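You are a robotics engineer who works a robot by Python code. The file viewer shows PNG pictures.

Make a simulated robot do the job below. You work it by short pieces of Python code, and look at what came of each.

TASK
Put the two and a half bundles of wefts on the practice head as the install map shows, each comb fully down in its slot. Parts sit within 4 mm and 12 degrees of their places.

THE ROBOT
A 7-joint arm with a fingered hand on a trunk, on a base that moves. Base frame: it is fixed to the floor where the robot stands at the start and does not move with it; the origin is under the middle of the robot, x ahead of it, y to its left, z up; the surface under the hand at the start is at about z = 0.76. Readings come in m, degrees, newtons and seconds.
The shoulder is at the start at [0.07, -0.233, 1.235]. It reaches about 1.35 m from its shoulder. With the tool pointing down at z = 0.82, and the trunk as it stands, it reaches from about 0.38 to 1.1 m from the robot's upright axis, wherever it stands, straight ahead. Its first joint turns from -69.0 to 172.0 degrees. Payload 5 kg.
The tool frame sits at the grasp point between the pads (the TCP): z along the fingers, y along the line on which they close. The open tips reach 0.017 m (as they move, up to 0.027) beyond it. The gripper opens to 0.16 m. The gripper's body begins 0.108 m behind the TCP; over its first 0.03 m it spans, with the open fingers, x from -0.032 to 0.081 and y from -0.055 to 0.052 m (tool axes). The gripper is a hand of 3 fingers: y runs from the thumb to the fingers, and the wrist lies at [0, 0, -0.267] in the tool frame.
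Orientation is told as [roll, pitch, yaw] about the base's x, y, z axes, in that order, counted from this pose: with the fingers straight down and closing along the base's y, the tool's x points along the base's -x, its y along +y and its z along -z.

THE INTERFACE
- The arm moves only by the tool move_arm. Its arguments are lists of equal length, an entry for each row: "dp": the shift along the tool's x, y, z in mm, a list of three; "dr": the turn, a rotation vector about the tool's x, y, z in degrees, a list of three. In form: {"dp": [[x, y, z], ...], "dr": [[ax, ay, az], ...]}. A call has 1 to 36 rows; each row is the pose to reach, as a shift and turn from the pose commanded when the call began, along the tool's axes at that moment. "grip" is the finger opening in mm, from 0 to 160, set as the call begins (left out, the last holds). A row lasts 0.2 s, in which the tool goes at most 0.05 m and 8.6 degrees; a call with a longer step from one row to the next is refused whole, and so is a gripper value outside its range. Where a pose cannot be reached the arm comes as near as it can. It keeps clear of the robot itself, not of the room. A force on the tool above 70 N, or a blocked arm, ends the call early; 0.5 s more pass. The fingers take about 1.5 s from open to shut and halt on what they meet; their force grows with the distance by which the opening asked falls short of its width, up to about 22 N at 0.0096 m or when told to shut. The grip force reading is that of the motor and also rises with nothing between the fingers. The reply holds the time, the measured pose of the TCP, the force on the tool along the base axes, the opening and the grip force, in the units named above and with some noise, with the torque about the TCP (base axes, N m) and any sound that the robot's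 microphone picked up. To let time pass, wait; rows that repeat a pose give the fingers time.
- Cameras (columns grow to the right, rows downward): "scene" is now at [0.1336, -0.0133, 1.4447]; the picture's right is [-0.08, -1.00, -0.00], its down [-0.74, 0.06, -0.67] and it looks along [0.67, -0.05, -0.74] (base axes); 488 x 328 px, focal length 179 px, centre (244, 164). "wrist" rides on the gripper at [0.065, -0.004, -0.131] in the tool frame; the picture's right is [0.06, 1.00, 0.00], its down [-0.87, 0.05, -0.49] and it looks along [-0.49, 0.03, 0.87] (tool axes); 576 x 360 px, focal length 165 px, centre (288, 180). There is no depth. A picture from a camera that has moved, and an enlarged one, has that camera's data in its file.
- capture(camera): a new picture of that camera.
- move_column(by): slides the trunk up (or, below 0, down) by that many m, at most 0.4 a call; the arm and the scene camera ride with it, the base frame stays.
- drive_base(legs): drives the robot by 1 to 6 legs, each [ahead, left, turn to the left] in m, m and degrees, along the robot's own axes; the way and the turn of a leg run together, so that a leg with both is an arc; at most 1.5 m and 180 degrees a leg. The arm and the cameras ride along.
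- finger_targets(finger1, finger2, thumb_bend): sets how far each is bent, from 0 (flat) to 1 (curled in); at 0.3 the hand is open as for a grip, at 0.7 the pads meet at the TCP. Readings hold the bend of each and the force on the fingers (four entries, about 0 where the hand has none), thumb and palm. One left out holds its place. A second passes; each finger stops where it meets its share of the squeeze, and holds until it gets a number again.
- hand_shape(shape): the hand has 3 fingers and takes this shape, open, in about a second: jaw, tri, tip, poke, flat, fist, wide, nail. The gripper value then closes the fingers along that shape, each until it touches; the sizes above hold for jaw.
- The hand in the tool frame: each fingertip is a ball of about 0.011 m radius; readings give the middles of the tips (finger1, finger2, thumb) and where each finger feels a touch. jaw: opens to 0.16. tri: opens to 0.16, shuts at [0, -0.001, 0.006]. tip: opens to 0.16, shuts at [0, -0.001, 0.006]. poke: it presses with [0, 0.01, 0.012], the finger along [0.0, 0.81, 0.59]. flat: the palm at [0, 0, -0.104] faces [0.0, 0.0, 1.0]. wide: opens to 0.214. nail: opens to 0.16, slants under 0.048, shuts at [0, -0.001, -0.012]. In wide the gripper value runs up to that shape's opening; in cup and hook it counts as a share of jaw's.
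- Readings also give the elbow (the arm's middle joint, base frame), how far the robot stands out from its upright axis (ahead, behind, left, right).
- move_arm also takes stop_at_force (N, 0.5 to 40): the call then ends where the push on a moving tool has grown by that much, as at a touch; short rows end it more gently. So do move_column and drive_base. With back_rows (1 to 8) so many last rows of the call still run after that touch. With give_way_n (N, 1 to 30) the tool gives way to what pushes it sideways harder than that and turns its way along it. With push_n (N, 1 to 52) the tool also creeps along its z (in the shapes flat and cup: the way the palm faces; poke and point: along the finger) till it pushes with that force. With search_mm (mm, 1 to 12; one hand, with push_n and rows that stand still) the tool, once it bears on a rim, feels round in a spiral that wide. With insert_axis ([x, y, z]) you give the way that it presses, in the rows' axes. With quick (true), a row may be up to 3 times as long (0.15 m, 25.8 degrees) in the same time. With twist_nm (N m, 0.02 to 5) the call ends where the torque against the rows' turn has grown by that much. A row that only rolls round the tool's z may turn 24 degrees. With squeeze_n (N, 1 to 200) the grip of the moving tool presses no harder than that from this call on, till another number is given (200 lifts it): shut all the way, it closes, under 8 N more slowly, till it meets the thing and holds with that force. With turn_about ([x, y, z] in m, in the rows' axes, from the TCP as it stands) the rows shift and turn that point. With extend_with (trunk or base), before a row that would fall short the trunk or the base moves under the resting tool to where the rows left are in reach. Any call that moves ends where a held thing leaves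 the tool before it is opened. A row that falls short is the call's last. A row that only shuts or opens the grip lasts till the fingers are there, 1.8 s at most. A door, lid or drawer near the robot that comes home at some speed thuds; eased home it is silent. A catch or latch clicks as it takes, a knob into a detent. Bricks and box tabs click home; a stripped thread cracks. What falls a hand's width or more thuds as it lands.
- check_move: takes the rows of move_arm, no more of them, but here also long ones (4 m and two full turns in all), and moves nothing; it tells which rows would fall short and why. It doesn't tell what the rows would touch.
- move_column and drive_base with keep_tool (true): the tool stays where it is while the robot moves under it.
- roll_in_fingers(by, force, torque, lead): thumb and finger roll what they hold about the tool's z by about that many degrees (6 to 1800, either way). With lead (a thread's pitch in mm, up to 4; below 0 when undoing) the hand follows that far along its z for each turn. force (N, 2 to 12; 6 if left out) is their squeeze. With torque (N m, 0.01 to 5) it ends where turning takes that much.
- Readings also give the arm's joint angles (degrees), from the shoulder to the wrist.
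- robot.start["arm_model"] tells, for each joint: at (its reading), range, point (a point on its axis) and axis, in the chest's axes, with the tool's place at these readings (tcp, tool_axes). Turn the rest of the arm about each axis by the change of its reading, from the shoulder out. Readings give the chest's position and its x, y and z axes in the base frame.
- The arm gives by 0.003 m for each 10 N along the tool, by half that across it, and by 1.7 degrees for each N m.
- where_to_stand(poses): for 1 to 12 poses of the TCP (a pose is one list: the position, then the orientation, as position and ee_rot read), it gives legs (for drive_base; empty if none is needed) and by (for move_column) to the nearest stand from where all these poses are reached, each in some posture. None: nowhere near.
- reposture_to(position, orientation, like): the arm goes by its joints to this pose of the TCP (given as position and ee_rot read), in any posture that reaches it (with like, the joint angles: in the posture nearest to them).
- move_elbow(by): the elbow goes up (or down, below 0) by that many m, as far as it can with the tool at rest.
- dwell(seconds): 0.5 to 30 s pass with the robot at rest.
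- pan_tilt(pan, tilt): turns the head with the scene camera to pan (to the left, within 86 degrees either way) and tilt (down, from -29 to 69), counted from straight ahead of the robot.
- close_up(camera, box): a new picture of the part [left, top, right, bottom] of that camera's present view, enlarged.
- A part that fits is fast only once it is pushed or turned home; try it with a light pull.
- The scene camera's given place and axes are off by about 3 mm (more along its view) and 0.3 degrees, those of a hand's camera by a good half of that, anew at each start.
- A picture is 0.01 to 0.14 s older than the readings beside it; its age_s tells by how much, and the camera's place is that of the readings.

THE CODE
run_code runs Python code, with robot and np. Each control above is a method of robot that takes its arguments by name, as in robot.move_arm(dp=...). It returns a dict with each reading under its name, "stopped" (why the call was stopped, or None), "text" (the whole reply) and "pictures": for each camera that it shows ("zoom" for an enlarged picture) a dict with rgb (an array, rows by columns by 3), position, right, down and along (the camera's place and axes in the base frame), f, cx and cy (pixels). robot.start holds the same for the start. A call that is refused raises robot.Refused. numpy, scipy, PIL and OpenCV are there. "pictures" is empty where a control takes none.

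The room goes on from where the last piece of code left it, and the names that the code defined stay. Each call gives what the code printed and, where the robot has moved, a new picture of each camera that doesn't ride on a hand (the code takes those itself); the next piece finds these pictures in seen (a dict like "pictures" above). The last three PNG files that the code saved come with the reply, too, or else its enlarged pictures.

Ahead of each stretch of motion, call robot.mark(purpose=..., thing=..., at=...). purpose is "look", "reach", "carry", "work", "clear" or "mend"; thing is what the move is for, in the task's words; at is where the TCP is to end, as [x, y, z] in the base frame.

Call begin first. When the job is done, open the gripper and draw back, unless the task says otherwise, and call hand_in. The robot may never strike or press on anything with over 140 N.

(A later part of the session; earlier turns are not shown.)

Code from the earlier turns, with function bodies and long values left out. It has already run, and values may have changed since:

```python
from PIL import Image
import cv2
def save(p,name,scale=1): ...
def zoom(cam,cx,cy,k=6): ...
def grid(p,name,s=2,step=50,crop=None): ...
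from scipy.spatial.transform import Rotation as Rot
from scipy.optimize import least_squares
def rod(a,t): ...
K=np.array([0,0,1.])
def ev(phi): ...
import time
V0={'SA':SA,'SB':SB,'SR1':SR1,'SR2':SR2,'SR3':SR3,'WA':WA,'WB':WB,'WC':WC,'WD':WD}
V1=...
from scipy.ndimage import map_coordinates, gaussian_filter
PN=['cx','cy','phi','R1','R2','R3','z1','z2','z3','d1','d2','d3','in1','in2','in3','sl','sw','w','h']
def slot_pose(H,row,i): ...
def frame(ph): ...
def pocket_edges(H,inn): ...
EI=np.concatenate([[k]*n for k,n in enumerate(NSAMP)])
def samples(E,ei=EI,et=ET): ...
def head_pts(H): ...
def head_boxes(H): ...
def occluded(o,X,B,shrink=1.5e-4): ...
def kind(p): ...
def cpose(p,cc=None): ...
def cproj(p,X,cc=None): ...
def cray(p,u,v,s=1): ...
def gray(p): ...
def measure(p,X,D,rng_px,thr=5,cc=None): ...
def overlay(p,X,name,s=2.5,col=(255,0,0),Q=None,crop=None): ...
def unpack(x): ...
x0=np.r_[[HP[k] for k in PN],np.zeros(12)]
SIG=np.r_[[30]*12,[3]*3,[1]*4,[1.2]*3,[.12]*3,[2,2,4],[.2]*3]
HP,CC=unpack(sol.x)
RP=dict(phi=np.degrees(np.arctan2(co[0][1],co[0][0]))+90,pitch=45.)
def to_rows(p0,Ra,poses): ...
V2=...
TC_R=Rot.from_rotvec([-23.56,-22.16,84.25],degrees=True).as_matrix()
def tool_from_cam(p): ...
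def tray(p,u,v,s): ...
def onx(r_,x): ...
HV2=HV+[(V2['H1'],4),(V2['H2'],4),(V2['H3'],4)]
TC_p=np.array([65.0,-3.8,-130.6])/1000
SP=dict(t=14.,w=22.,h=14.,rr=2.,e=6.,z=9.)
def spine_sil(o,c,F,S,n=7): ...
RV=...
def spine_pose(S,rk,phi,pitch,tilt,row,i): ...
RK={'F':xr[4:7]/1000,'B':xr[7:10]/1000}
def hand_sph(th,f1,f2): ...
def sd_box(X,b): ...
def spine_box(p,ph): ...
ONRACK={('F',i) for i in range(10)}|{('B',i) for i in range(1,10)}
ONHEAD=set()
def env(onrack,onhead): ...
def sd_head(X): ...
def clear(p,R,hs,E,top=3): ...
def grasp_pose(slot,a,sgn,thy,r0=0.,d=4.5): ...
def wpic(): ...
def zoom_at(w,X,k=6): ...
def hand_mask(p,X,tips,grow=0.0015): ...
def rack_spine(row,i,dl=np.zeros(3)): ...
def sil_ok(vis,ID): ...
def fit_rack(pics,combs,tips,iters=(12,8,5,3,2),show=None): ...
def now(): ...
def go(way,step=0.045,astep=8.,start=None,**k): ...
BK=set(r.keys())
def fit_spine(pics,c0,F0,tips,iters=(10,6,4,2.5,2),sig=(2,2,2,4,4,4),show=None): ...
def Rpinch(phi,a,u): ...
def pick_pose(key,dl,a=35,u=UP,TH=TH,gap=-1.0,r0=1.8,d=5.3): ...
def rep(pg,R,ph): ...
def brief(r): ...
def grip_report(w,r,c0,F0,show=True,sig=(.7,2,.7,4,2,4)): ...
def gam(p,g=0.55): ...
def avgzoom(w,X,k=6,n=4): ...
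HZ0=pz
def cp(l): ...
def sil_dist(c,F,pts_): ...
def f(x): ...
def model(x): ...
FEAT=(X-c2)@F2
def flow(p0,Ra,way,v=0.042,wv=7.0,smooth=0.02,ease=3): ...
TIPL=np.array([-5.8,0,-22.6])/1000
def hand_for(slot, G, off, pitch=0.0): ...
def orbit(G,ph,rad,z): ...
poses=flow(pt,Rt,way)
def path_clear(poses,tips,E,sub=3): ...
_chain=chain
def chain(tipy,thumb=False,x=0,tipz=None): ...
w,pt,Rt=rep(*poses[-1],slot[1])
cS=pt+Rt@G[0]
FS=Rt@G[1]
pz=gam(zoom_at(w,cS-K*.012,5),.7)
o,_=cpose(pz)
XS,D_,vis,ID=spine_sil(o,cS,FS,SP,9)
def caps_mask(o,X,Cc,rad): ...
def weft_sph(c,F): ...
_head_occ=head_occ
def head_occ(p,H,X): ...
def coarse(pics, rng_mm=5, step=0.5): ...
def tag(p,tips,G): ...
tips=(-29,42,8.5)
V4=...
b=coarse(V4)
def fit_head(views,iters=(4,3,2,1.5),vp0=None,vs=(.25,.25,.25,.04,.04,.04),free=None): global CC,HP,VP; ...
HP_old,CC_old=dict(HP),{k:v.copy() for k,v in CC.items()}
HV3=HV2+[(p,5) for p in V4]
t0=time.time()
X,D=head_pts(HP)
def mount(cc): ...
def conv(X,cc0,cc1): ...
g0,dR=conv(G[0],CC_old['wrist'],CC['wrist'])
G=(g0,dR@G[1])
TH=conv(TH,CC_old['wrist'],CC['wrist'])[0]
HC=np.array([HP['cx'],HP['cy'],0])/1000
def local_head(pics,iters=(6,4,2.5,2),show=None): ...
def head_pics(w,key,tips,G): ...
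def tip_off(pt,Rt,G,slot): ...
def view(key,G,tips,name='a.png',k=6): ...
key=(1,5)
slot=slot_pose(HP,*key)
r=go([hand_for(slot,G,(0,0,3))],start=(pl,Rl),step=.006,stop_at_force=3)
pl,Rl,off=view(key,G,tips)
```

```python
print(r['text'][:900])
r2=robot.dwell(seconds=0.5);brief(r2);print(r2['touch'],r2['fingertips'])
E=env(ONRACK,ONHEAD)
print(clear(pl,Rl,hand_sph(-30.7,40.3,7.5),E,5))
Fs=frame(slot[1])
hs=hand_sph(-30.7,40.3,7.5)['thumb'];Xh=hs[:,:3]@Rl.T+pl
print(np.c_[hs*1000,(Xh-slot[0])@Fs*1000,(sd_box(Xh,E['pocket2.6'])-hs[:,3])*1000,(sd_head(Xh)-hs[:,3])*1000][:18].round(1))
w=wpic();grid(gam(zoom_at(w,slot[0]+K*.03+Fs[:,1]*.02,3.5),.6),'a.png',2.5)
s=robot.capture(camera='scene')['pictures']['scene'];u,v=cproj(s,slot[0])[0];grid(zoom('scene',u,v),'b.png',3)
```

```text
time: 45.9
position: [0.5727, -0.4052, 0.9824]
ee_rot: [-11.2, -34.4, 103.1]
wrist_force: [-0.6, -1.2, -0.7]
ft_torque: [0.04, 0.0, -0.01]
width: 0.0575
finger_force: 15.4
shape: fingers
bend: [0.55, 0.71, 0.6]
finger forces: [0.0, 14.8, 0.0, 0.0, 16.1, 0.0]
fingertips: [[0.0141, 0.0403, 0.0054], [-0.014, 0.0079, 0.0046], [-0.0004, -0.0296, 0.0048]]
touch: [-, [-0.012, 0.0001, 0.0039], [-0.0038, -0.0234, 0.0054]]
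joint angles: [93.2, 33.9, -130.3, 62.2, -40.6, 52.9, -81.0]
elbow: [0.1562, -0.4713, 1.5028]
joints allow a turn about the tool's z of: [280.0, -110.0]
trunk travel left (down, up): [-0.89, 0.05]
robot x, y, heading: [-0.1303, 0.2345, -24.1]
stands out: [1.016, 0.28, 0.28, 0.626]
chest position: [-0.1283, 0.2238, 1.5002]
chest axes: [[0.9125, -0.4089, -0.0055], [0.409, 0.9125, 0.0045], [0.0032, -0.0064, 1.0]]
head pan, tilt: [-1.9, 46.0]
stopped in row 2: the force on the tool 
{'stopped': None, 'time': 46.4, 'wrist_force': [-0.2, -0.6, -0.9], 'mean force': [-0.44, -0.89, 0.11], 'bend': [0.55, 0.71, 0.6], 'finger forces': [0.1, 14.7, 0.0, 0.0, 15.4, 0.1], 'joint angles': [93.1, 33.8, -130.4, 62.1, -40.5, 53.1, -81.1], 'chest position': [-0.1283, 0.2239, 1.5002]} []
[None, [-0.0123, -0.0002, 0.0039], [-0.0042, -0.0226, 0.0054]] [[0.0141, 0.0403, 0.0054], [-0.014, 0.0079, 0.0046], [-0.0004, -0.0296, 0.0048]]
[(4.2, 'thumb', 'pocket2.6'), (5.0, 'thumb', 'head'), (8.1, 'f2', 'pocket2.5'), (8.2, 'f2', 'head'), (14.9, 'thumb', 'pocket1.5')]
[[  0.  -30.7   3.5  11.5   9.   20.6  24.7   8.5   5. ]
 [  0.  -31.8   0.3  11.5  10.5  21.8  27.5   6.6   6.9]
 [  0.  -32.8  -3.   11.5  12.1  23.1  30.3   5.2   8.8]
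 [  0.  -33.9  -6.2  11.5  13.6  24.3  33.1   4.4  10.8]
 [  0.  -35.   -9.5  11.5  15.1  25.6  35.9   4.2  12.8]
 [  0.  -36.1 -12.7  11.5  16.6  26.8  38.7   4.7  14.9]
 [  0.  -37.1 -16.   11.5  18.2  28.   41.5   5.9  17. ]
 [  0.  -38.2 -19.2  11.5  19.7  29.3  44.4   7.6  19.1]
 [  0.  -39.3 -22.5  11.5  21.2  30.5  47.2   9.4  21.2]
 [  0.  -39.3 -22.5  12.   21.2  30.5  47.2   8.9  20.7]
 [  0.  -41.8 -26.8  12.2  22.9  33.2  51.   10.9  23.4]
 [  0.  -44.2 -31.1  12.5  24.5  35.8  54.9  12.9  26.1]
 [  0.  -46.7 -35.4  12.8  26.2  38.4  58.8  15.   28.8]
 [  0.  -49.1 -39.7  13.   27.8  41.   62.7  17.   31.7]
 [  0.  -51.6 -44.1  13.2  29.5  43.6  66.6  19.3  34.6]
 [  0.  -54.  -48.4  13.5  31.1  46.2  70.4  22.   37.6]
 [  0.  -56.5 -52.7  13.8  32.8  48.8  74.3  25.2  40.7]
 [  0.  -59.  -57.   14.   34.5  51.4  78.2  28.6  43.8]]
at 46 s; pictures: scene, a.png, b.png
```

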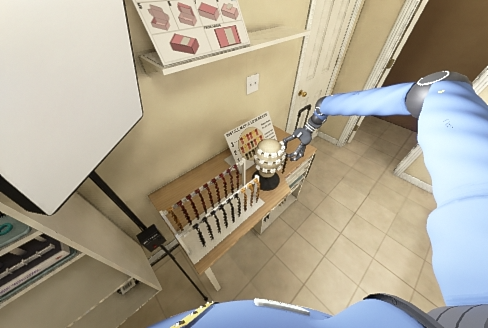

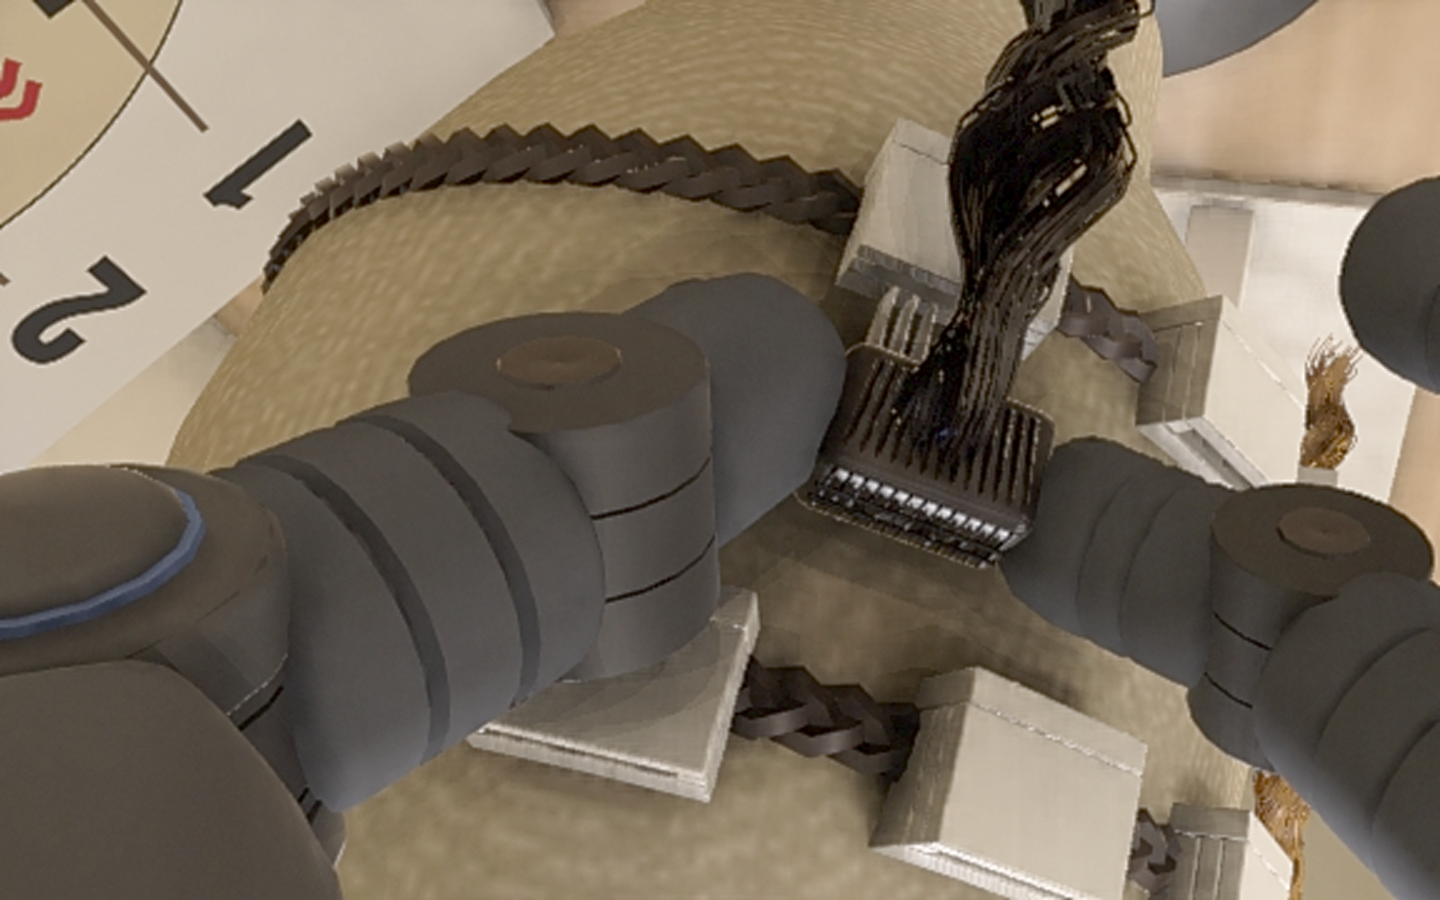

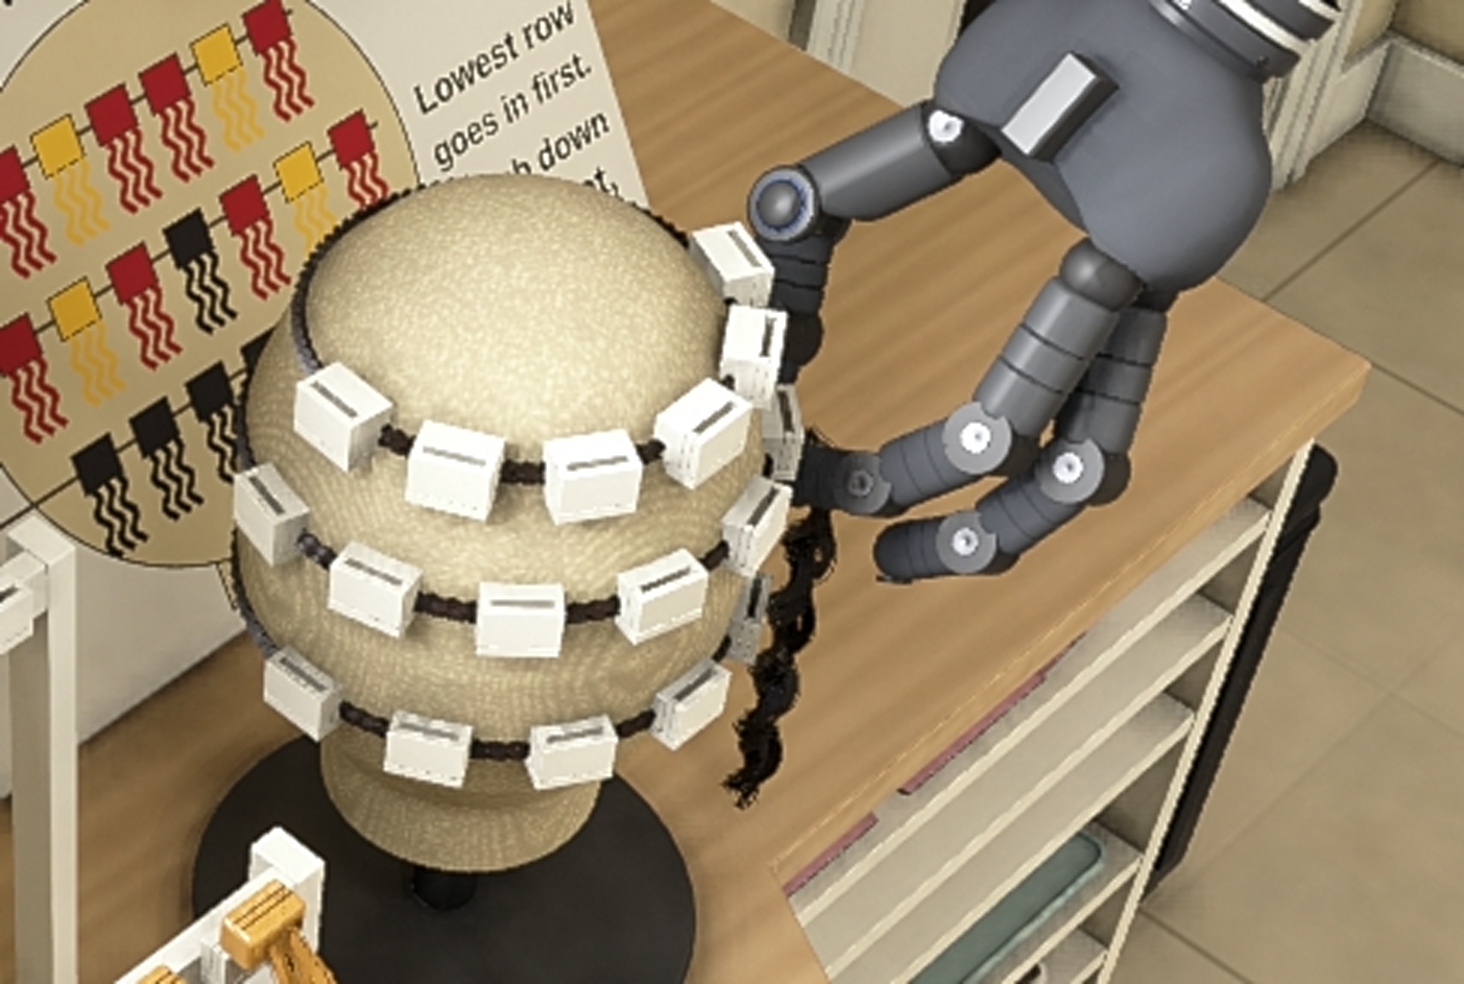

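```python
pk=zoom_at(w,slot[0]+K*.03+Fs[:,1]*.02,3.5)
mid_=onx(tray(pk,715,505,2.5),0);print('side line',mid_*1000)
def along_x(p,u,v,P_):
    o,d=tray(p,u,v,2.5);A=np.c_[d,[-1,0,0]];s=np.linalg.lstsq(A,P_-o,rcond=None)[0];return s[1]*1000
print([round(along_x(pk,u,v,mid_),1) for u,v in [(707,380),(711,458),(717,541),(720,600)]])
for x_ in (.0125,.014,.015): print(x_,[(onx(tray(pk,u,v,2.5),x_)*1000).round(1) for u,v in [(558,365),(409,385),(707,365)]])
# head outline from the first scene views and wrist views
SH=[(V0['SA'],3,[(440,200),(470,135),(560,68),(650,38),(760,29),(880,50),(980,95),(1060,170),(1125,280),(272,560),(262,620),(1100,700),(320,330)]),
    (V1['SA'],2.5,[(700,20),(600,35),(780,42),(470,170),(456,215),(452,330),(893,270),(880,350)]),
    (V1['WA'],2.5,[(370,420),(378,560),(440,690),(480,735)])]
def ell(x):
    out=[]
    for p,s,l in SH:
        for u,v in l:
            o,d=cray(p,u,v,s);rad=np.array([x[0],x[0],x[1]])/1000;a=(o-np.array([HP['cx'],HP['cy'],x[2]])/1000)/rad;b=d/rad;out.append((np.linalg.norm(np.cross(a,b))/np.linalg.norm(b)-1)*85)
    return np.array(out)
sol=least_squares(ell,[85,110,985],loss='cauchy');print(sol.x,sol.fun.round(1))
pt,Rt=tool_from_cam(w)
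ps=[zoom_at(w,slot_pose(HP,2,6)[0]-K*.018,6)];X,D=head_pts(HP);Xh=(X-pl)@Rl@Rt.T+pt
_=overlay(gam(ps[0],.6),Xh[~_head_occ(ps[0],HP,X)],'a.png',2.5)
```

```text
side line [  0.     -28.5067 -21.4508]
[np.float64(12.0), np.float64(4.6), np.float64(-3.7), np.float64(-9.9)]
0.0125 [array([ 12.5, -40.9, -21.4]), array([ 12.5, -51.1, -26.6]), array([ 12.5, -29. , -19.7])]
0.014 [array([ 14. , -39.8, -24.5]), array([ 14. , -49.7, -29.6]), array([ 14. , -28.3, -22.9])]
0.015 [array([ 15. , -39.2, -26.6]), array([ 15. , -48.9, -31.6]), array([ 15. , -27.9, -25. ])]
[ 86.7259 110.332  983.1359] [-5.5 -0.1  1.4  0.7 -0.4 -0.8 -0.3 -0.4 -0.2 -2.1  0.7  1.2 -0.8  0.6  0.1  2.4 -0.8 -1.2 -1.3  1.7  1.8 -0.  -0.9  0.5  1.5]
at 46 s; pictures: a.png
```

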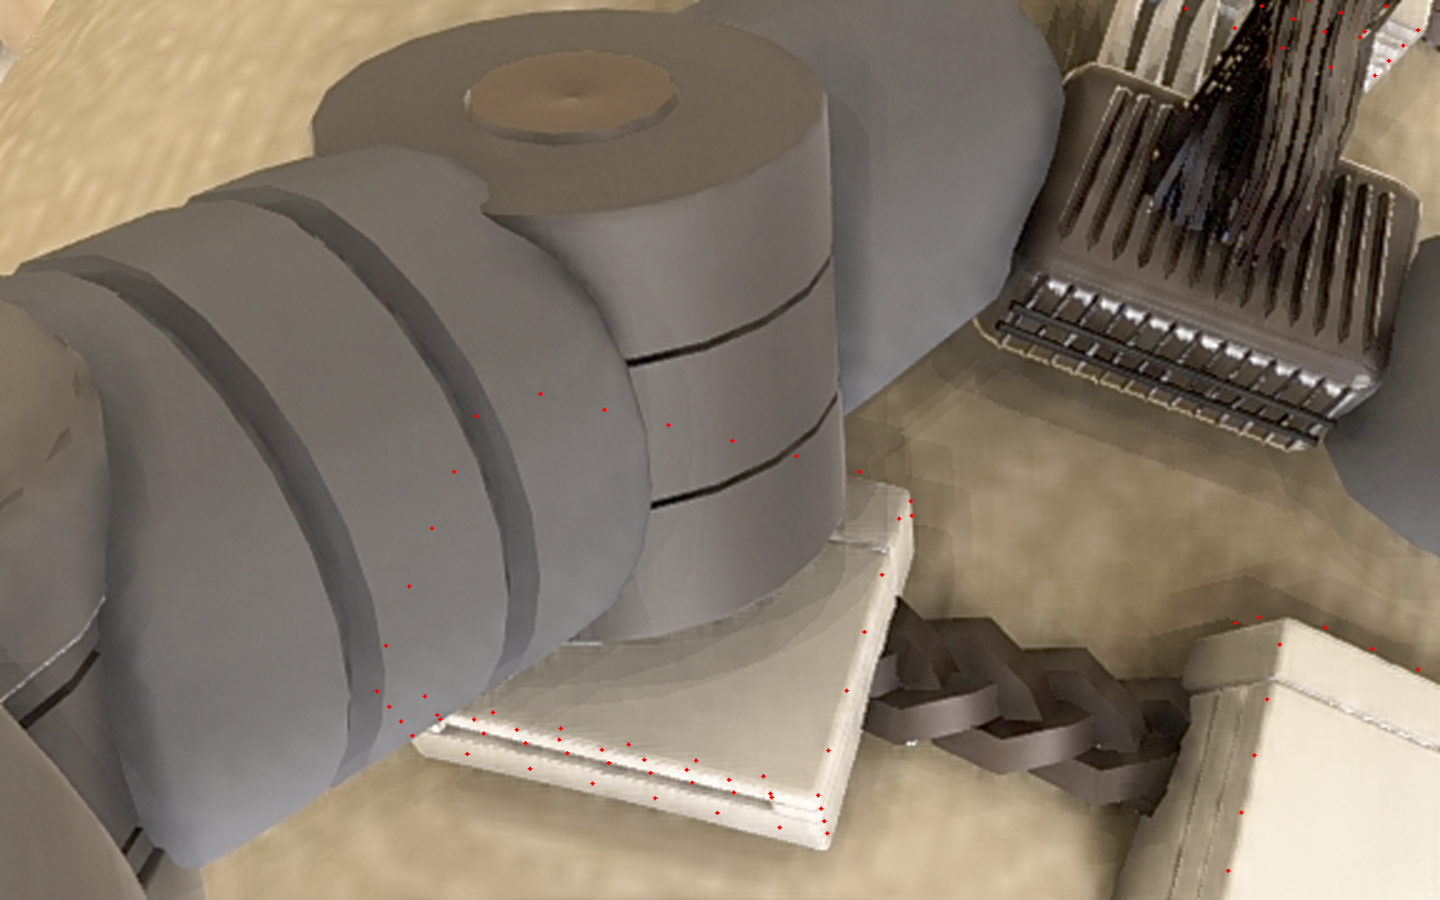

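```python
def ell_sil(p,x,n=240):
    o,_=cpose(p);rad=np.array([x[0],x[0],x[1]])/1000;c=np.array([HP['cx'],HP['cy'],x[2]])/1000;a=(o-c)/rad;L=np.linalg.norm(a);d=a/L
    u=np.cross(d,K);u/=np.linalg.norm(u);v=np.cross(d,u);t=np.linspace(0,2*np.pi,n,endpoint=False);rr=np.sqrt(1-1/L**2)
    X=c+(d/L+rr*(np.cos(t)[:,None]*u+np.sin(t)[:,None]*v))*rad;D=(-np.sin(t)[:,None]*u+np.cos(t)[:,None]*v)*rad;return X,D/np.linalg.norm(D,axis=1)[:,None]
sv=zoom('scene',*cproj(s,HC+K*1.0)[0])
PV=[V0['SA'],V0['SB'],V1['SA'],V1['WA'],sv,V4[0],V4[1],V4[2],tag(pk,tips,G),V0['WE'],V0['WF'],V2['H1'],V2['H3']]
xe=np.array([85.5,110,983.])
for rg in (10,6,4,3):
    M=[]
    for p in PV:
        X,D=ell_sil(p,xe);o,_=cpose(p);ok,Q,n=measure(p,X,D,rg if kind(p)=='wrist' else rg/2,thr=8)
        Xe=o+(X-o)*1.3
        ok&=~occluded(o,Xe,head_boxes(HP),-.002)&(X[:,2]>.93)
        for zb in (948.5,1010.6,1055.7): ok&=np.abs(X[:,2]*1000-zb)>8
        if 'tips' in p: ok&=~hand_mask(p,X,p['tips'],.003)
        M.append((ok,Q[ok],n[ok]))
    sol=least_squares(lambda x:np.concatenate([((cproj(p,ell_sil(p,x)[0][ok])-Q)*n).sum(1) for p,(ok,Q,n) in zip(PV,M) if ok.any()]),xe,loss='cauchy');xe=sol.x
print(xe,len(sol.fun),np.median(np.abs(sol.fun)))
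for p,nm in zip([V1['WA'],pk,V4[2]],'abc'): overlay(p,ell_sil(p,xe)[0],nm+'.png',2)
```

```text
[ 86.0319 111.4049 983.2211] 298 0.3987651460141179
at 46 s; pictures: a.png, b.png, c.png
```

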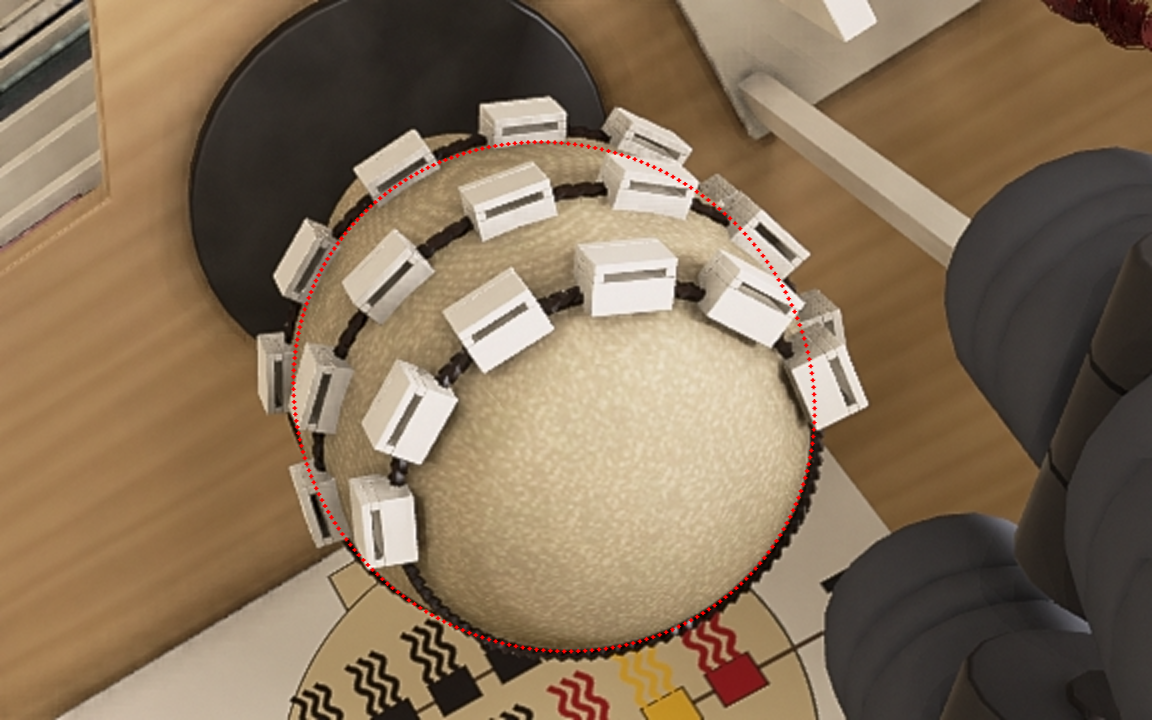

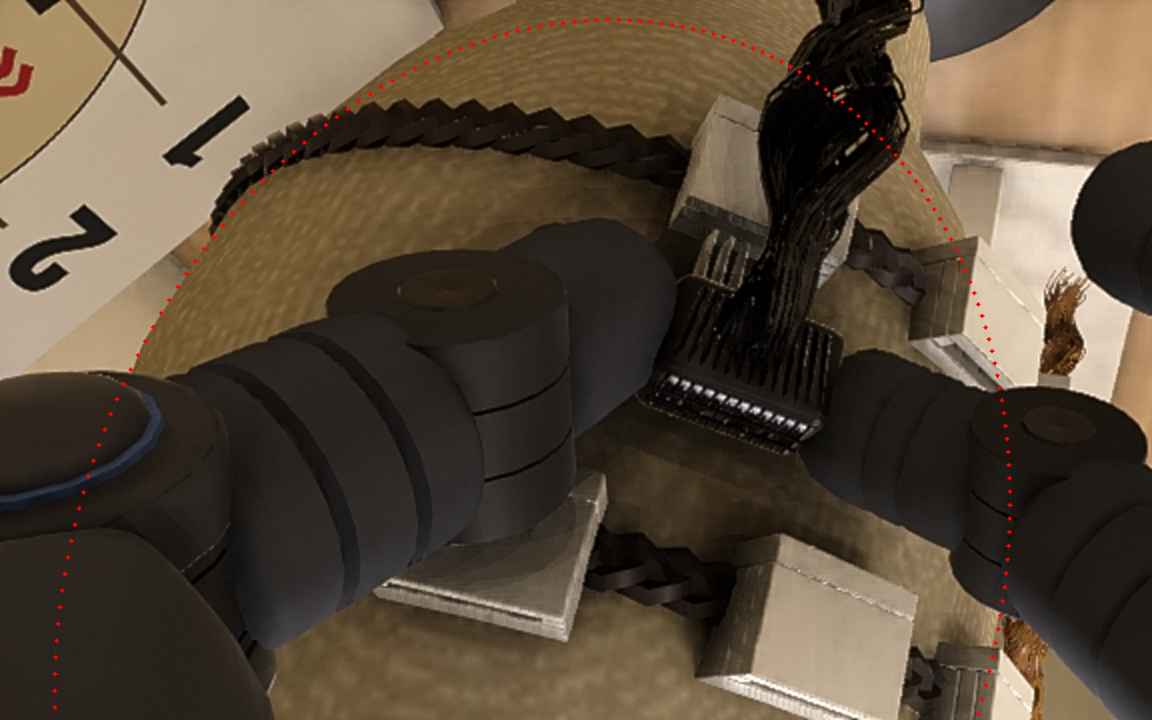

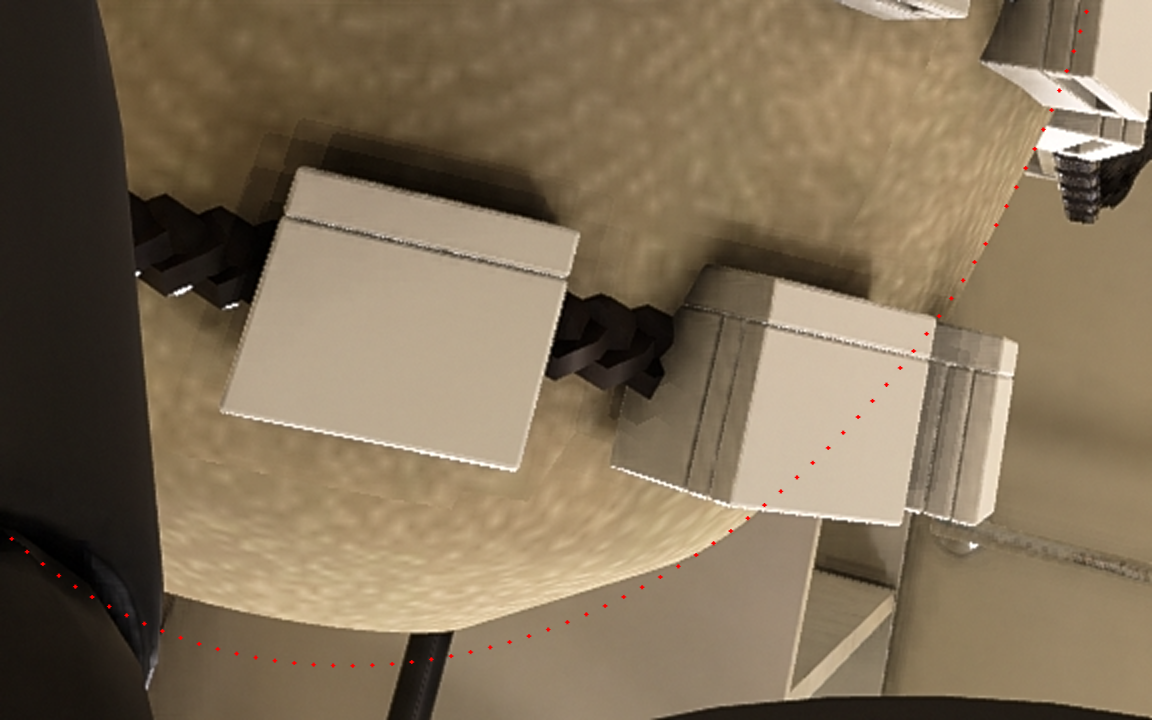

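```python
def sd_head(X):
    Y=X-np.array([HP['cx'],HP['cy'],984])/1000;rad=np.array([.0875,.0875,.109]);k0=np.linalg.norm(Y/rad,axis=1);k1=np.linalg.norm(Y/rad**2,axis=1);return k0*(k0-1)/k1
SG=np.array([[a,b,c] for a in(-1,1) for b in(-1,1) for c in(-1,1)],float)
def sil_struct(o,c,F,S):
    # list of (point on the inner box, in units of its half size; outward normal; tangent), all in the spine frame
    hs=np.array([S['t'],S['w'],S['h']])/2000-S['rr']/1000;a=(o-c)@F;U=[];N=[];T=[]
    for ax in range(3):
        i,j=[m for m in range(3) if m!=ax]
        for si in(-1,1):
            for sj in(-1,1):
                u=np.zeros(3);u[i]=si;u[j]=sj;d=np.eye(3)[ax];nn=np.cross(d,a-u*hs);nn/=np.linalg.norm(nn)
                if nn@u<0:nn=-nn
                if nn[i]*si<0 or nn[j]*sj<0: continue
                for t in np.linspace(-1,1,13 if ax==1 else 7):
                    if ax==1 and si==1 and sj==-1 and abs(t)<.75: continue
                    v=u.copy();v[ax]=t;U.append(v);N.append(nn);T.append(d)
    for u in SG:
        d=a-u*hs;d/=np.linalg.norm(d);b1=np.cross(d,[0,1,0]);b1/=np.linalg.norm(b1);b2=np.cross(d,b1)
        for t in np.radians(np.arange(0,360,15)):
            nn=np.cos(t)*b1+np.sin(t)*b2
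            if (nn*u>0.03).all(): U.append(u);N.append(nn);T.append(np.cross(d,nn))
    return np.array(U),np.array(N),np.array(T)
def sil_X(st,c,F,S): return (st[0]*(np.array([S['t'],S['w'],S['h']])/2000-S['rr']/1000)+st[1]*S['rr']/1000)@F.T+c
SP.update(te=1.6,t0=-0.4)
YT=np.linspace(-8,8,5)
def thr_X(c,F,S): return np.array([[S['t0']+s*S['te'],y,S['h']/2+.2] for s in(-1,1) for y in YT])/1000@F.T+c
def ridge(p,X,D,rg,half=7):
    uv=cproj(p,X);t=cproj(p,X+D*1e-4)-uv;t/=np.linalg.norm(t,axis=1)[:,None];n=np.c_[-t[:,1],t[:,0]]
    g=np.log(gray(p).mean(2)+8);s=np.arange(-rg-3,rg+3.01,.25);prof=0
    for k in np.linspace(-half,half,11):
        Q=uv[:,None]+n[:,None]*s[None,:,None]+t[:,None]*k;prof=prof+map_coordinates(g,[Q[...,1],Q[...,0]],order=1,mode='nearest')/11
    sc=(prof[:,:-20]+prof[:,20:])/2-prof[:,10:-10];ss=s[10:-10];j=(sc*np.exp(-.5*(ss/rg/1.2)**2)).argmax(1)
    return (sc[np.arange(len(X)),j]>.04)&(uv.min(1)>12)&(uv[:,0]<564)&(uv[:,1]<348),uv+n*ss[j][:,None],n
def hand_mask2(p,X,tips,grow=0.0003):
    pt,Rt=tool_from_cam(p);o,_=cpose(p);hs=hand_sph(*tips);S_=np.vstack([hs['thumb'],hs['f1'],hs['f2']]);Cc=S_[:,:3]@Rt.T+pt-o
    d=X-o;L=np.linalg.norm(d,axis=1);d=d/L[:,None];t=np.clip(Cc@d.T,0,L[None,:])
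    return (np.linalg.norm(Cc[:,None]-t[...,None]*d[None],axis=2)<S_[:,3:4]+grow).any(0)
def meas_spine(p,c,F,S,rg,tips=None):
    o,_=cpose(p);st=sil_struct(o,c,F,S);X=sil_X(st,c,F,S);ok,Q,n=measure(p,X,st[2]@F.T,rg,thr=7)
    if tips is not None: ok&=~hand_mask2(p,X,tips)
    Xt=thr_X(c,F,S);ok2,Q2,n2=ridge(p,Xt,np.tile(F[:,1],(len(Xt),1)),min(rg,2.5))
    if tips is not None: ok2&=~hand_mask2(p,Xt,tips)
    if rg>4.5: ok2[:]=False
    return tuple(a[ok] for a in st),Q[ok],n[ok],ok2,Q2[ok2],n2[ok2]
def res_spine(p,m,c,F,S):
    st,Q,n,ok2,Q2,n2=m
    return np.r_[((cproj(p,sil_X(st,c,F,S))-Q)*n).sum(1) if len(Q) else [],((cproj(p,thr_X(c,F,S)[ok2])-Q2)*n2).sum(1) if ok2.any() else []]
rob=lambda e:np.sign(e)*np.sqrt(np.log1p(e*e))
sh=np.array([HP['cx']-HP_old['cx'],HP['cy']-HP_old['cy'],HP['z1']-HP_old['z1']])/1000
RKn={k:v+sh for k,v in RK.items()}
grp=[0,0,1,1,1,1,2,2,2,2,3,3,3];RVg=[(gam(p,.7),l) for p,l in RV];SN=['t','w','h','rr','te','t0']
def unp(x): return dict(SP,**dict(zip(SN,x[:6]))),{'F':x[6:9]/1000,'B':x[9:12]/1000},x[12],x[13],x[14]
x=np.r_[[SP[k] for k in SN],RKn['F']*1000,RKn['B']*1000,RP['phi'],RP['pitch'],2.3,np.zeros(12)]
def sp_(x,row,i,g): c,F=spine_pose(*unp(x),row,i);return c+x[15+3*g:18+3*g]/1000,F
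for rg in (12,8,5,3,2,2):
    M=[(p,row,i,g,meas_spine(p,*sp_(x,row,i,g),unp(x)[0],rg if kind(p)=='wrist' else max(2,rg/2))) for (p,l),g in zip(RVg,grp) for row,i in l if kind(p)=='wrist' or i in(0,9,4,6,1)]
    f=lambda x:np.r_[rob(np.concatenate([res_spine(p,m,*sp_(x,row,i,g),unp(x)[0])*(1 if kind(p)=='wrist' else .6) for p,row,i,g,m in M])/max(.6,rg/4)),x[15:]/.2]
    sol=least_squares(f,x,max_nfev=8);x=sol.x
print(x.round(2),np.median(np.abs(sol.fun)));xr=x.copy()
p=RVg[10][0];im=overlay(p,np.vstack([np.vstack([sil_X(m[0],*sp_(x,row,i,g),unp(x)[0]),thr_X(*sp_(x,row,i,g),unp(x)[0])]) for pp,row,i,g,m in M if pp is p]),None,2.5);Image.fromarray(im[280:860,250:1200]).save('a.png')
```

```text
[ 1.4380e+01  2.3830e+01  1.4750e+01  2.8000e+00 -3.9759e+12 -6.1610e+12  4.9140e+02 -1.4332e+02  9.6902e+02  5.9709e+02 -1.1243e+02  1.0241e+03
  1.9626e+02  4.6080e+01  3.1000e+00  6.0000e-01  2.7000e-01  4.0000e-01 -2.9000e-01  2.4000e-01 -6.2000e-01  2.3000e-01 -3.6000e-01 -2.1000e-01
 -5.4000e-01 -1.4000e-01  4.2000e-01] 0.348917532915347
at 46 s; pictures: a.png
```

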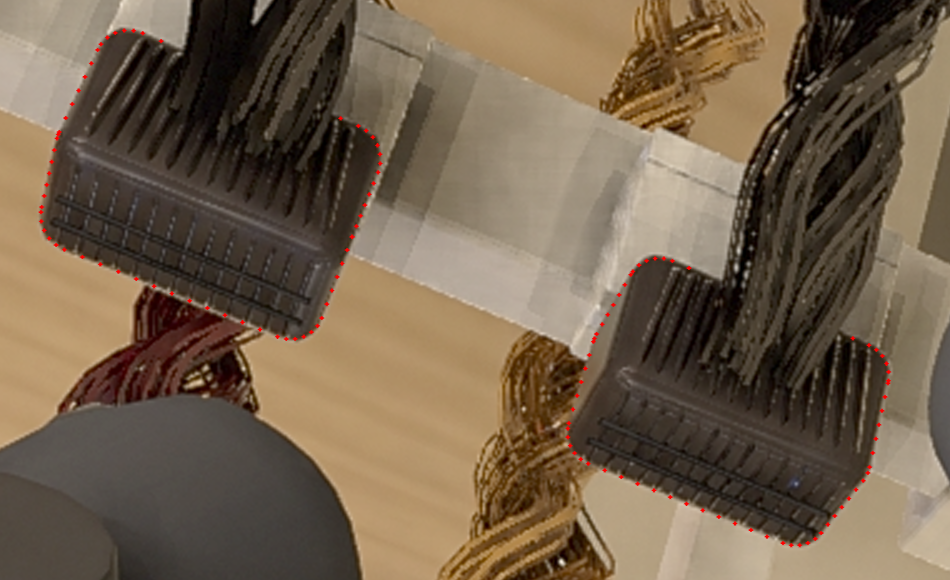

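```python
x[4:6]=[1.6,-0.3]
for rg in (4,3,2,2):
    M=[(p,row,i,g,meas_spine(p,*sp_(x,row,i,g),unp(x)[0],rg if kind(p)=='wrist' else max(2,rg/2))) for (p,l),g in zip(RVg,grp) for row,i in l if kind(p)=='wrist' or i in(0,9,4,6,1)]
    f=lambda x:np.r_[rob(np.concatenate([res_spine(p,m,*sp_(x,row,i,g),unp(x)[0])*(1 if kind(p)=='wrist' else .6) for p,row,i,g,m in M])/max(.6,rg/4)),x[15:]/.2,x[4:6]-[1.6,0]]
    sol=least_squares(f,x,max_nfev=8);x=sol.x
print(x[:15].round(2),np.median(np.abs(sol.fun)));xr=x.copy()
SP,RK,RP['phi'],RP['pitch'],TILT=unp(x);RK={k:v+(x[21:24]+x[24:27])/2000 for k,v in RK.items()};Fr=frame(RP['phi'])
def fit_hand(p,G,tips,iters=(7,4,2.5,2),sig=(1.2,2,1.2,4,3,4),search=0):
    pt,Rt=tool_from_cam(p);c0=pt+Rt@G[0];F0=Rt@G[1];x=np.zeros(6)
    def pose(x): return c0+F0@x[:3]/1000,F0@Rot.from_rotvec(x[3:],degrees=True).as_matrix()
    if search:
        o,_=cpose(p);st=sil_struct(o,c0,F0,SP);X=sil_X(st,c0,F0,SP);k=~hand_mask2(p,X,tips,-.001);X=X[k];uv=cproj(p,X);n=cproj(p,X+st[1][k]@F0.T*1e-4)-uv;n/=np.linalg.norm(n,axis=1)[:,None]
        I=gaussian_filter(np.asarray(p['rgb'],float),(1.2,1.2,0));gy,gx=np.gradient(I,axis=(0,1));best=(-1,0,0)
        for a in np.arange(-search,search+.01,.25):
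            for b in np.arange(-search*.7,search*.7+.01,.25):
                uv=cproj(p,X+F0@np.array([-.5*b,a,.85*b])/1000).round().astype(int);u=uv[:,0].clip(0,575);v=uv[:,1].clip(0,359)
                s=np.sqrt(np.linalg.norm(gx[v,u]*n[:,:1]+gy[v,u]*n[:,1:],axis=1)).sum()
                if s>best[0]:best=(s,a,b)
        x[:3]=[-.5*best[2],best[1],.85*best[2]]
    for rg in iters:
        m=meas_spine(p,*pose(x),SP,rg,tips)
        sol=least_squares(lambda x:np.r_[rob(res_spine(p,m,*pose(x),SP)/max(.6,rg/4)),x/np.array(sig)],x,max_nfev=10);x=sol.x
    c,F=pose(x);return (Rt.T@(c-pt),Rt.T@F),x,m,np.median(np.abs(res_spine(p,m,c,F,SP)))
TE=np.array([[-5.8,6.9-2.3*k,-22.0] for k in range(7)])/1000
def draw_hand(p,G,m=None,s=2.5,extra=None):
    pt,Rt=tool_from_cam(p);c=pt+Rt@G[0];F=Rt@G[1];o,_=cpose(p);st=m[0] if m else sil_struct(o,c,F,SP)
    im=overlay(p,extra if extra is not None else np.zeros((0,3)),None,s)
    for u,v in cproj(p,np.vstack([sil_X(st,c,F,SP),thr_X(c,F,SP),TE@F.T+c])): cv2.circle(im,(int(((u+.5)*s-.5)*8),int(((v+.5)*s-.5)*8)),11,(0,255,255),-1,cv2.LINE_AA,3)
    return im
tips=(-30.7,40.3,7.5)
Ga,xa,m,e=fit_hand(HZ0,G,tips,search=2);print(xa.round(2),e,Ga[0]*1000);im1=draw_hand(HZ0,Ga,m)
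w=wpic();pt,Rt=tool_from_cam(w);pz=gam(avgzoom(w,pt+Rt@G[0]-K*.006),.55)
Gb,xb,m,e=fit_hand(pz,G,(-29.6,40.3,8.2),search=2);print(xb.round(2),e,Gb[0]*1000);im2=draw_hand(pz,Gb,m)
Image.fromarray(np.hstack([im1[150:780,420:1020],im2[150:780,420:1020]])).save('a.png')
```

```text
[  14.38   23.82   14.71    2.78    1.5    -0.57  491.35 -143.28  969.01  597.04 -112.39 1024.14  196.26   46.07    3.11] 0.3479715316813756
[ 0.17  0.02  0.   -1.45  3.02  2.73] 0.2110336910256153 [ -8.0104 -12.6101   3.2684]
[-0.04 -0.65 -0.84 -1.8   2.6   3.13] 0.20845229652032116 [ -7.9361 -11.926    4.1174]
at 46 s; pictures: a.png
```

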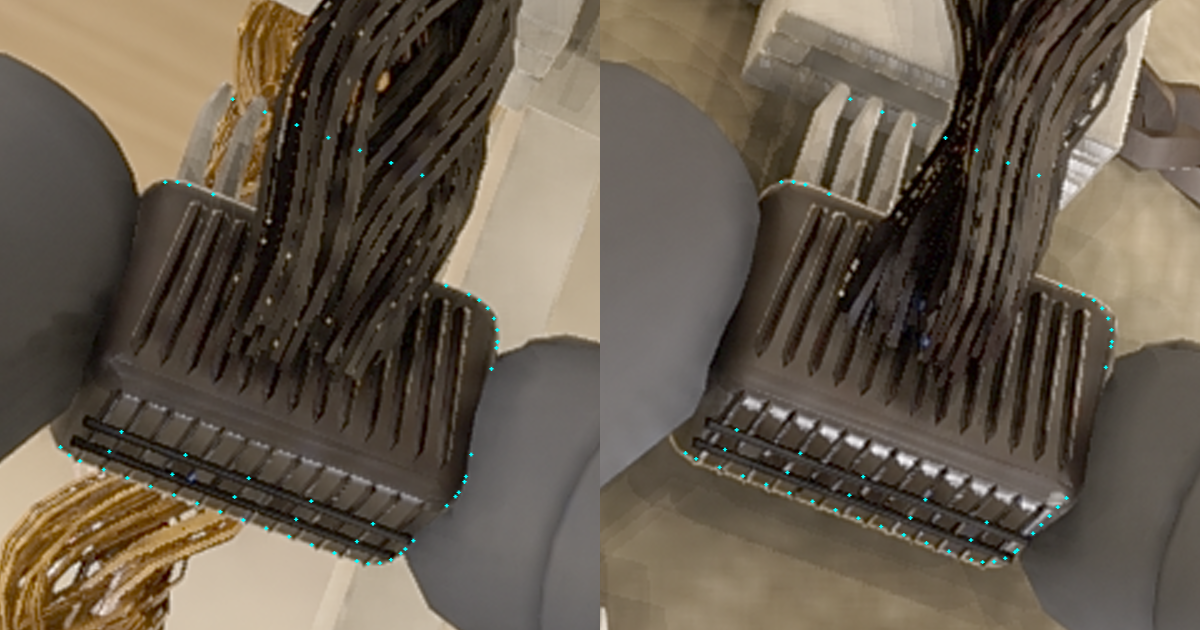

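```python
TIPL=np.array([-6.0,0,-24.0])/1000;TE=np.array([[-6.0,7.0-7/3*k,-23.3] for k in range(7)])/1000
G=Gb
def hand_for(slot,G,off,pitch=0.,yaw=0.):
    p,ph=slot;Fs=frame(ph);Fc=Fs@rod(K,np.radians(yaw))@rod(np.array([0,1.,0]),np.radians(pitch));R=Fc@G[1].T
    return p+Fs@np.array(off)/1000-Fc@TIPL-R@G[0],R
def tips_of(r): ft=np.array(r['fingertips'])*1000;return (ft[2,1],ft[0,1],ft[1,1])
def view(key,G,tips,name='a.png',refit=True,search=1.5):
    slot=slot_pose(HP,*key);w=wpic();pt,Rt=tool_from_cam(w)
    pz=gam(avgzoom(w,pt+Rt@G[0]-K*.012,n=2),.55);m=None
    if refit: G,x,m,e=fit_hand(pz,G,tips,sig=(.5,1,.5,2,1.5,2),search=search);print(' hand shift',x.round(1),round(e,2))
    pics=head_pics(w,key,tips,G);pl,Rl,v,n=local_head(pics,iters=(8,6,4,2.5,2))
    off,rot=tip_off(pl,Rl,G,slot);print(' tip',off.round(2),'rot',rot.round(1),'v',v[:3].round(2),n)
    if name:
        x,_=samples(pocket_edges(HP,HP['in%d'%key[0]]));X=x[:EI.tolist().index(11)]@frame(slot[1]).T+slot[0]
        im=draw_hand(pz,G,m,2.2,(X-pl)@Rl@Rt.T+pt);Image.fromarray(im[20:760,330:960]).save(name)
    return pl,Rl,off,G
def fsl(r,ph): return (np.array(r.get('mean force') or r['wrist_force'])@frame(ph)).round(1)
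def brief(r,ph=None): print('stop' if r['stopped'] else 'ok',r['time'],'F',fsl(r,ph) if ph is not None else r['wrist_force'],'ff',r['finger forces'][0],r['finger forces'][1],r['finger forces'][4],'bend',r['bend'],'q',np.round(r['joint angles']).astype(int),[k for k in r if k not in BK|{'touch',"joints allow a turn about the tool's z of"} and not k.startswith('stopped in')],r['stopped'] if r['stopped'] and 'as much as was asked' not in r['stopped'] else '')
pl,Rl,off,G=view(key,G,tips_of(r2),None)
r=go([hand_for(slot,G,(0,0.3,1.0),4,-2.5)],start=(pl,Rl),astep=3,stop_at_force=6);brief(r,slot[1])
pl,Rl,off,G=view(key,G,tips_of(r))
```

```text
hand shift [-0.3 -0.  -0.1  0.5 -0.1 -1. ] 0.21
 tip [ 2.1  -0.5   1.34] rot [-1.5  2.6  2.4] v [ 0.6  -1.47  1.14] 335
ok 47.3 F [ 0.8 -0.3 -0.3] ff 0.1 14.8 15.6 bend [0.55, 0.71, 0.6] q [  92   38 -126   66  -39   48  -77] [] 
 hand shift [-0.1 -0.4 -0.1  0.   0.3  0.2] 0.15
 tip [-0.38 -0.79  1.55] rot [ 0.5  4.4 -2.3] v [-0.36 -0.4   0.2 ] 298
at 47 s; pictures: scene, a.png
```

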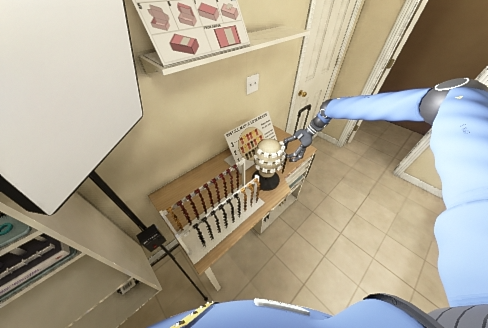

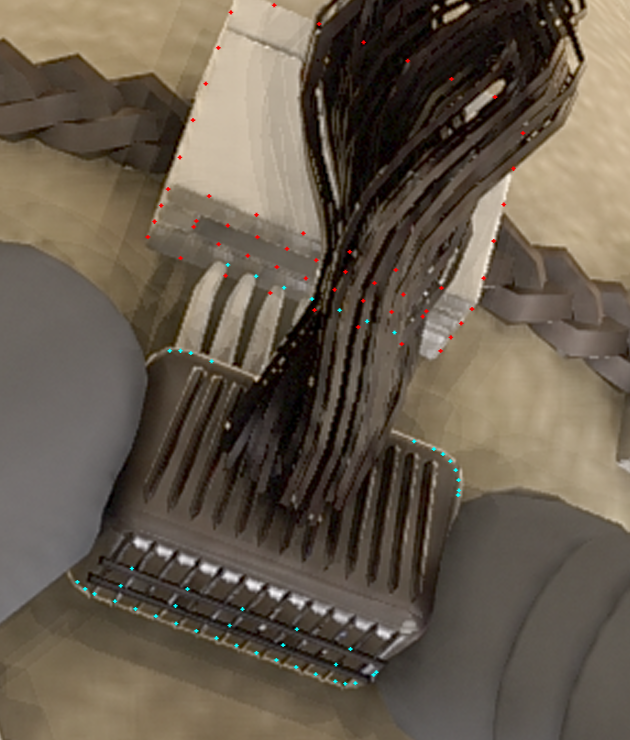

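```python
r=go([hand_for(slot,G,(0.1,0,0.3),4,-2.5),hand_for(slot,G,(0.1,0,-3),4,-2),hand_for(slot,G,(0,0,-7),3.5,-2)],start=(pl,Rl),step=.002,stop_at_force=4);brief(r,slot[1])
pl,Rl,off,G=view(key,G,tips_of(r))
```

```text
stop 49.0 F [ 4.1 -5.3  0.6] ff 0.0 9.3 2.4 bend [0.55, 0.76, 0.56] q [  92   37 -126   65  -39   48  -77] [] 
 hand shift [-0.4  1.7  0.7 -0.8 -0.7 -0.6] 0.28
 tip [-0.68  2.62 -2.68] rot [-1.1  3.  -2.8] v [ 0.15 -1.18 -0.1 ] 301
at 50 s; pictures: scene, a.png
```

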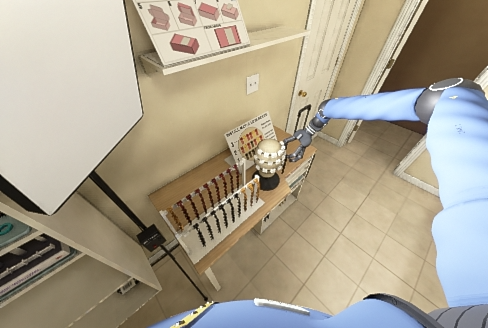

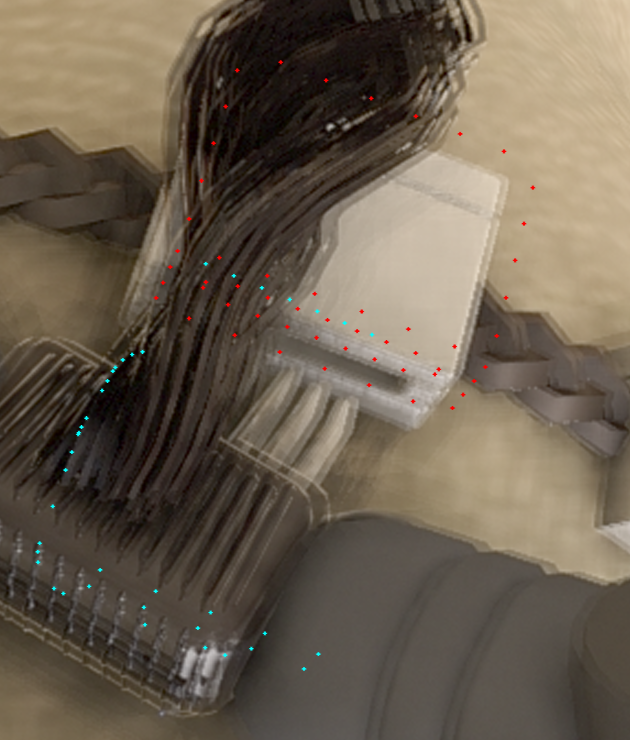

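```python
print(r['text'][:1200])
r2=robot.dwell(seconds=0.5);print(r2['text'][:620])
w=wpic();grid(gam(zoom_at(w,slot[0]+K*.012+Fs[:,1]*.005,3.2),.6),'a.png',2)
```

```text
time: 49.0
position: [0.5714, -0.4051, 0.9754]
ee_rot: [-12.7, -34.6, 99.2]
wrist_force: [-6.1, -2.7, 0.6]
ft_torque: [0.04, 0.02, 0.12]
width: 0.0698
finger_force: 5.9
shape: fingers
bend: [0.55, 0.76, 0.56]
finger forces: [0.0, 9.3, 0.1, 0.1, 2.4, 0.1]
fingertips: [[0.0141, 0.0403, 0.0054], [-0.0148, -0.0028, -0.0001], [0.0001, -0.0434, 0.0062]]
touch: [-, [-0.015, -0.0094, 0.0051], [-0.0037, -0.0332, -0.0004]]
joint angles: [91.6, 37.0, -126.3, 65.0, -39.3, 48.4, -77.1]
elbow: [0.1345, -0.4867, 1.4902]
joints allow a turn about the tool's z of: [280.0, -110.0]
trunk travel left (down, up): [-0.89, 0.05]
robot x, y, heading: [-0.1304, 0.2345, -24.2]
stands out: [0.999, 0.28, 0.28, 0.651]
chest position: [-0.1289, 0.2229, 1.4986]
chest axes: [[0.9124, -0.4093, -0.005], [0.4093, 0.9124, 0.0051], [0.0024, -0.0067, 1.0]]
head pan, tilt: [-1.9, 46.0]
stopped in row 5: the force on the tool changed by as much as was asked; the commanded pose now lies on the row's line, as far along as the tool got
time: 50.7
position: [0.5741, -0.403, 0.9763]
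ee_rot: [-12.8, -34.7, 99.2]
wrist_force: [-0.5, -0.1, 0.0]
mean force: [-0.47, 0.13, 0.98]
ft_torque: [0.04, 0.01, 0.04]
width: 0.0572
finger_force: 15.2
shape: fingers
bend: [0.55, 0.71, 0.6]
finger forces: [0.0, 15.5, 0.0, 0.1, 15.0, 0.0]
fingertips: [[0.0141, 0.0403, 0.0054], [-0.0155, 0.0073, 0.0041], [-0.0003, -0.0307, 0.0041]]
touch: [-, [-0.0124, 0.0013, 0.0043], [-0.0028, -0.0221, 0.0038]]
joint angles: [91.6, 37.0, -126.2, 65.1, -39.2, 48.3, -77.0]
elbow: [0.1322, -0.4871, 1.4918]
trunk travel left (down, up): [-0.89, 0.05]
robot x, y, heading: [-0.1303, 0.2
at 51 s; pictures: scene, a.png
```

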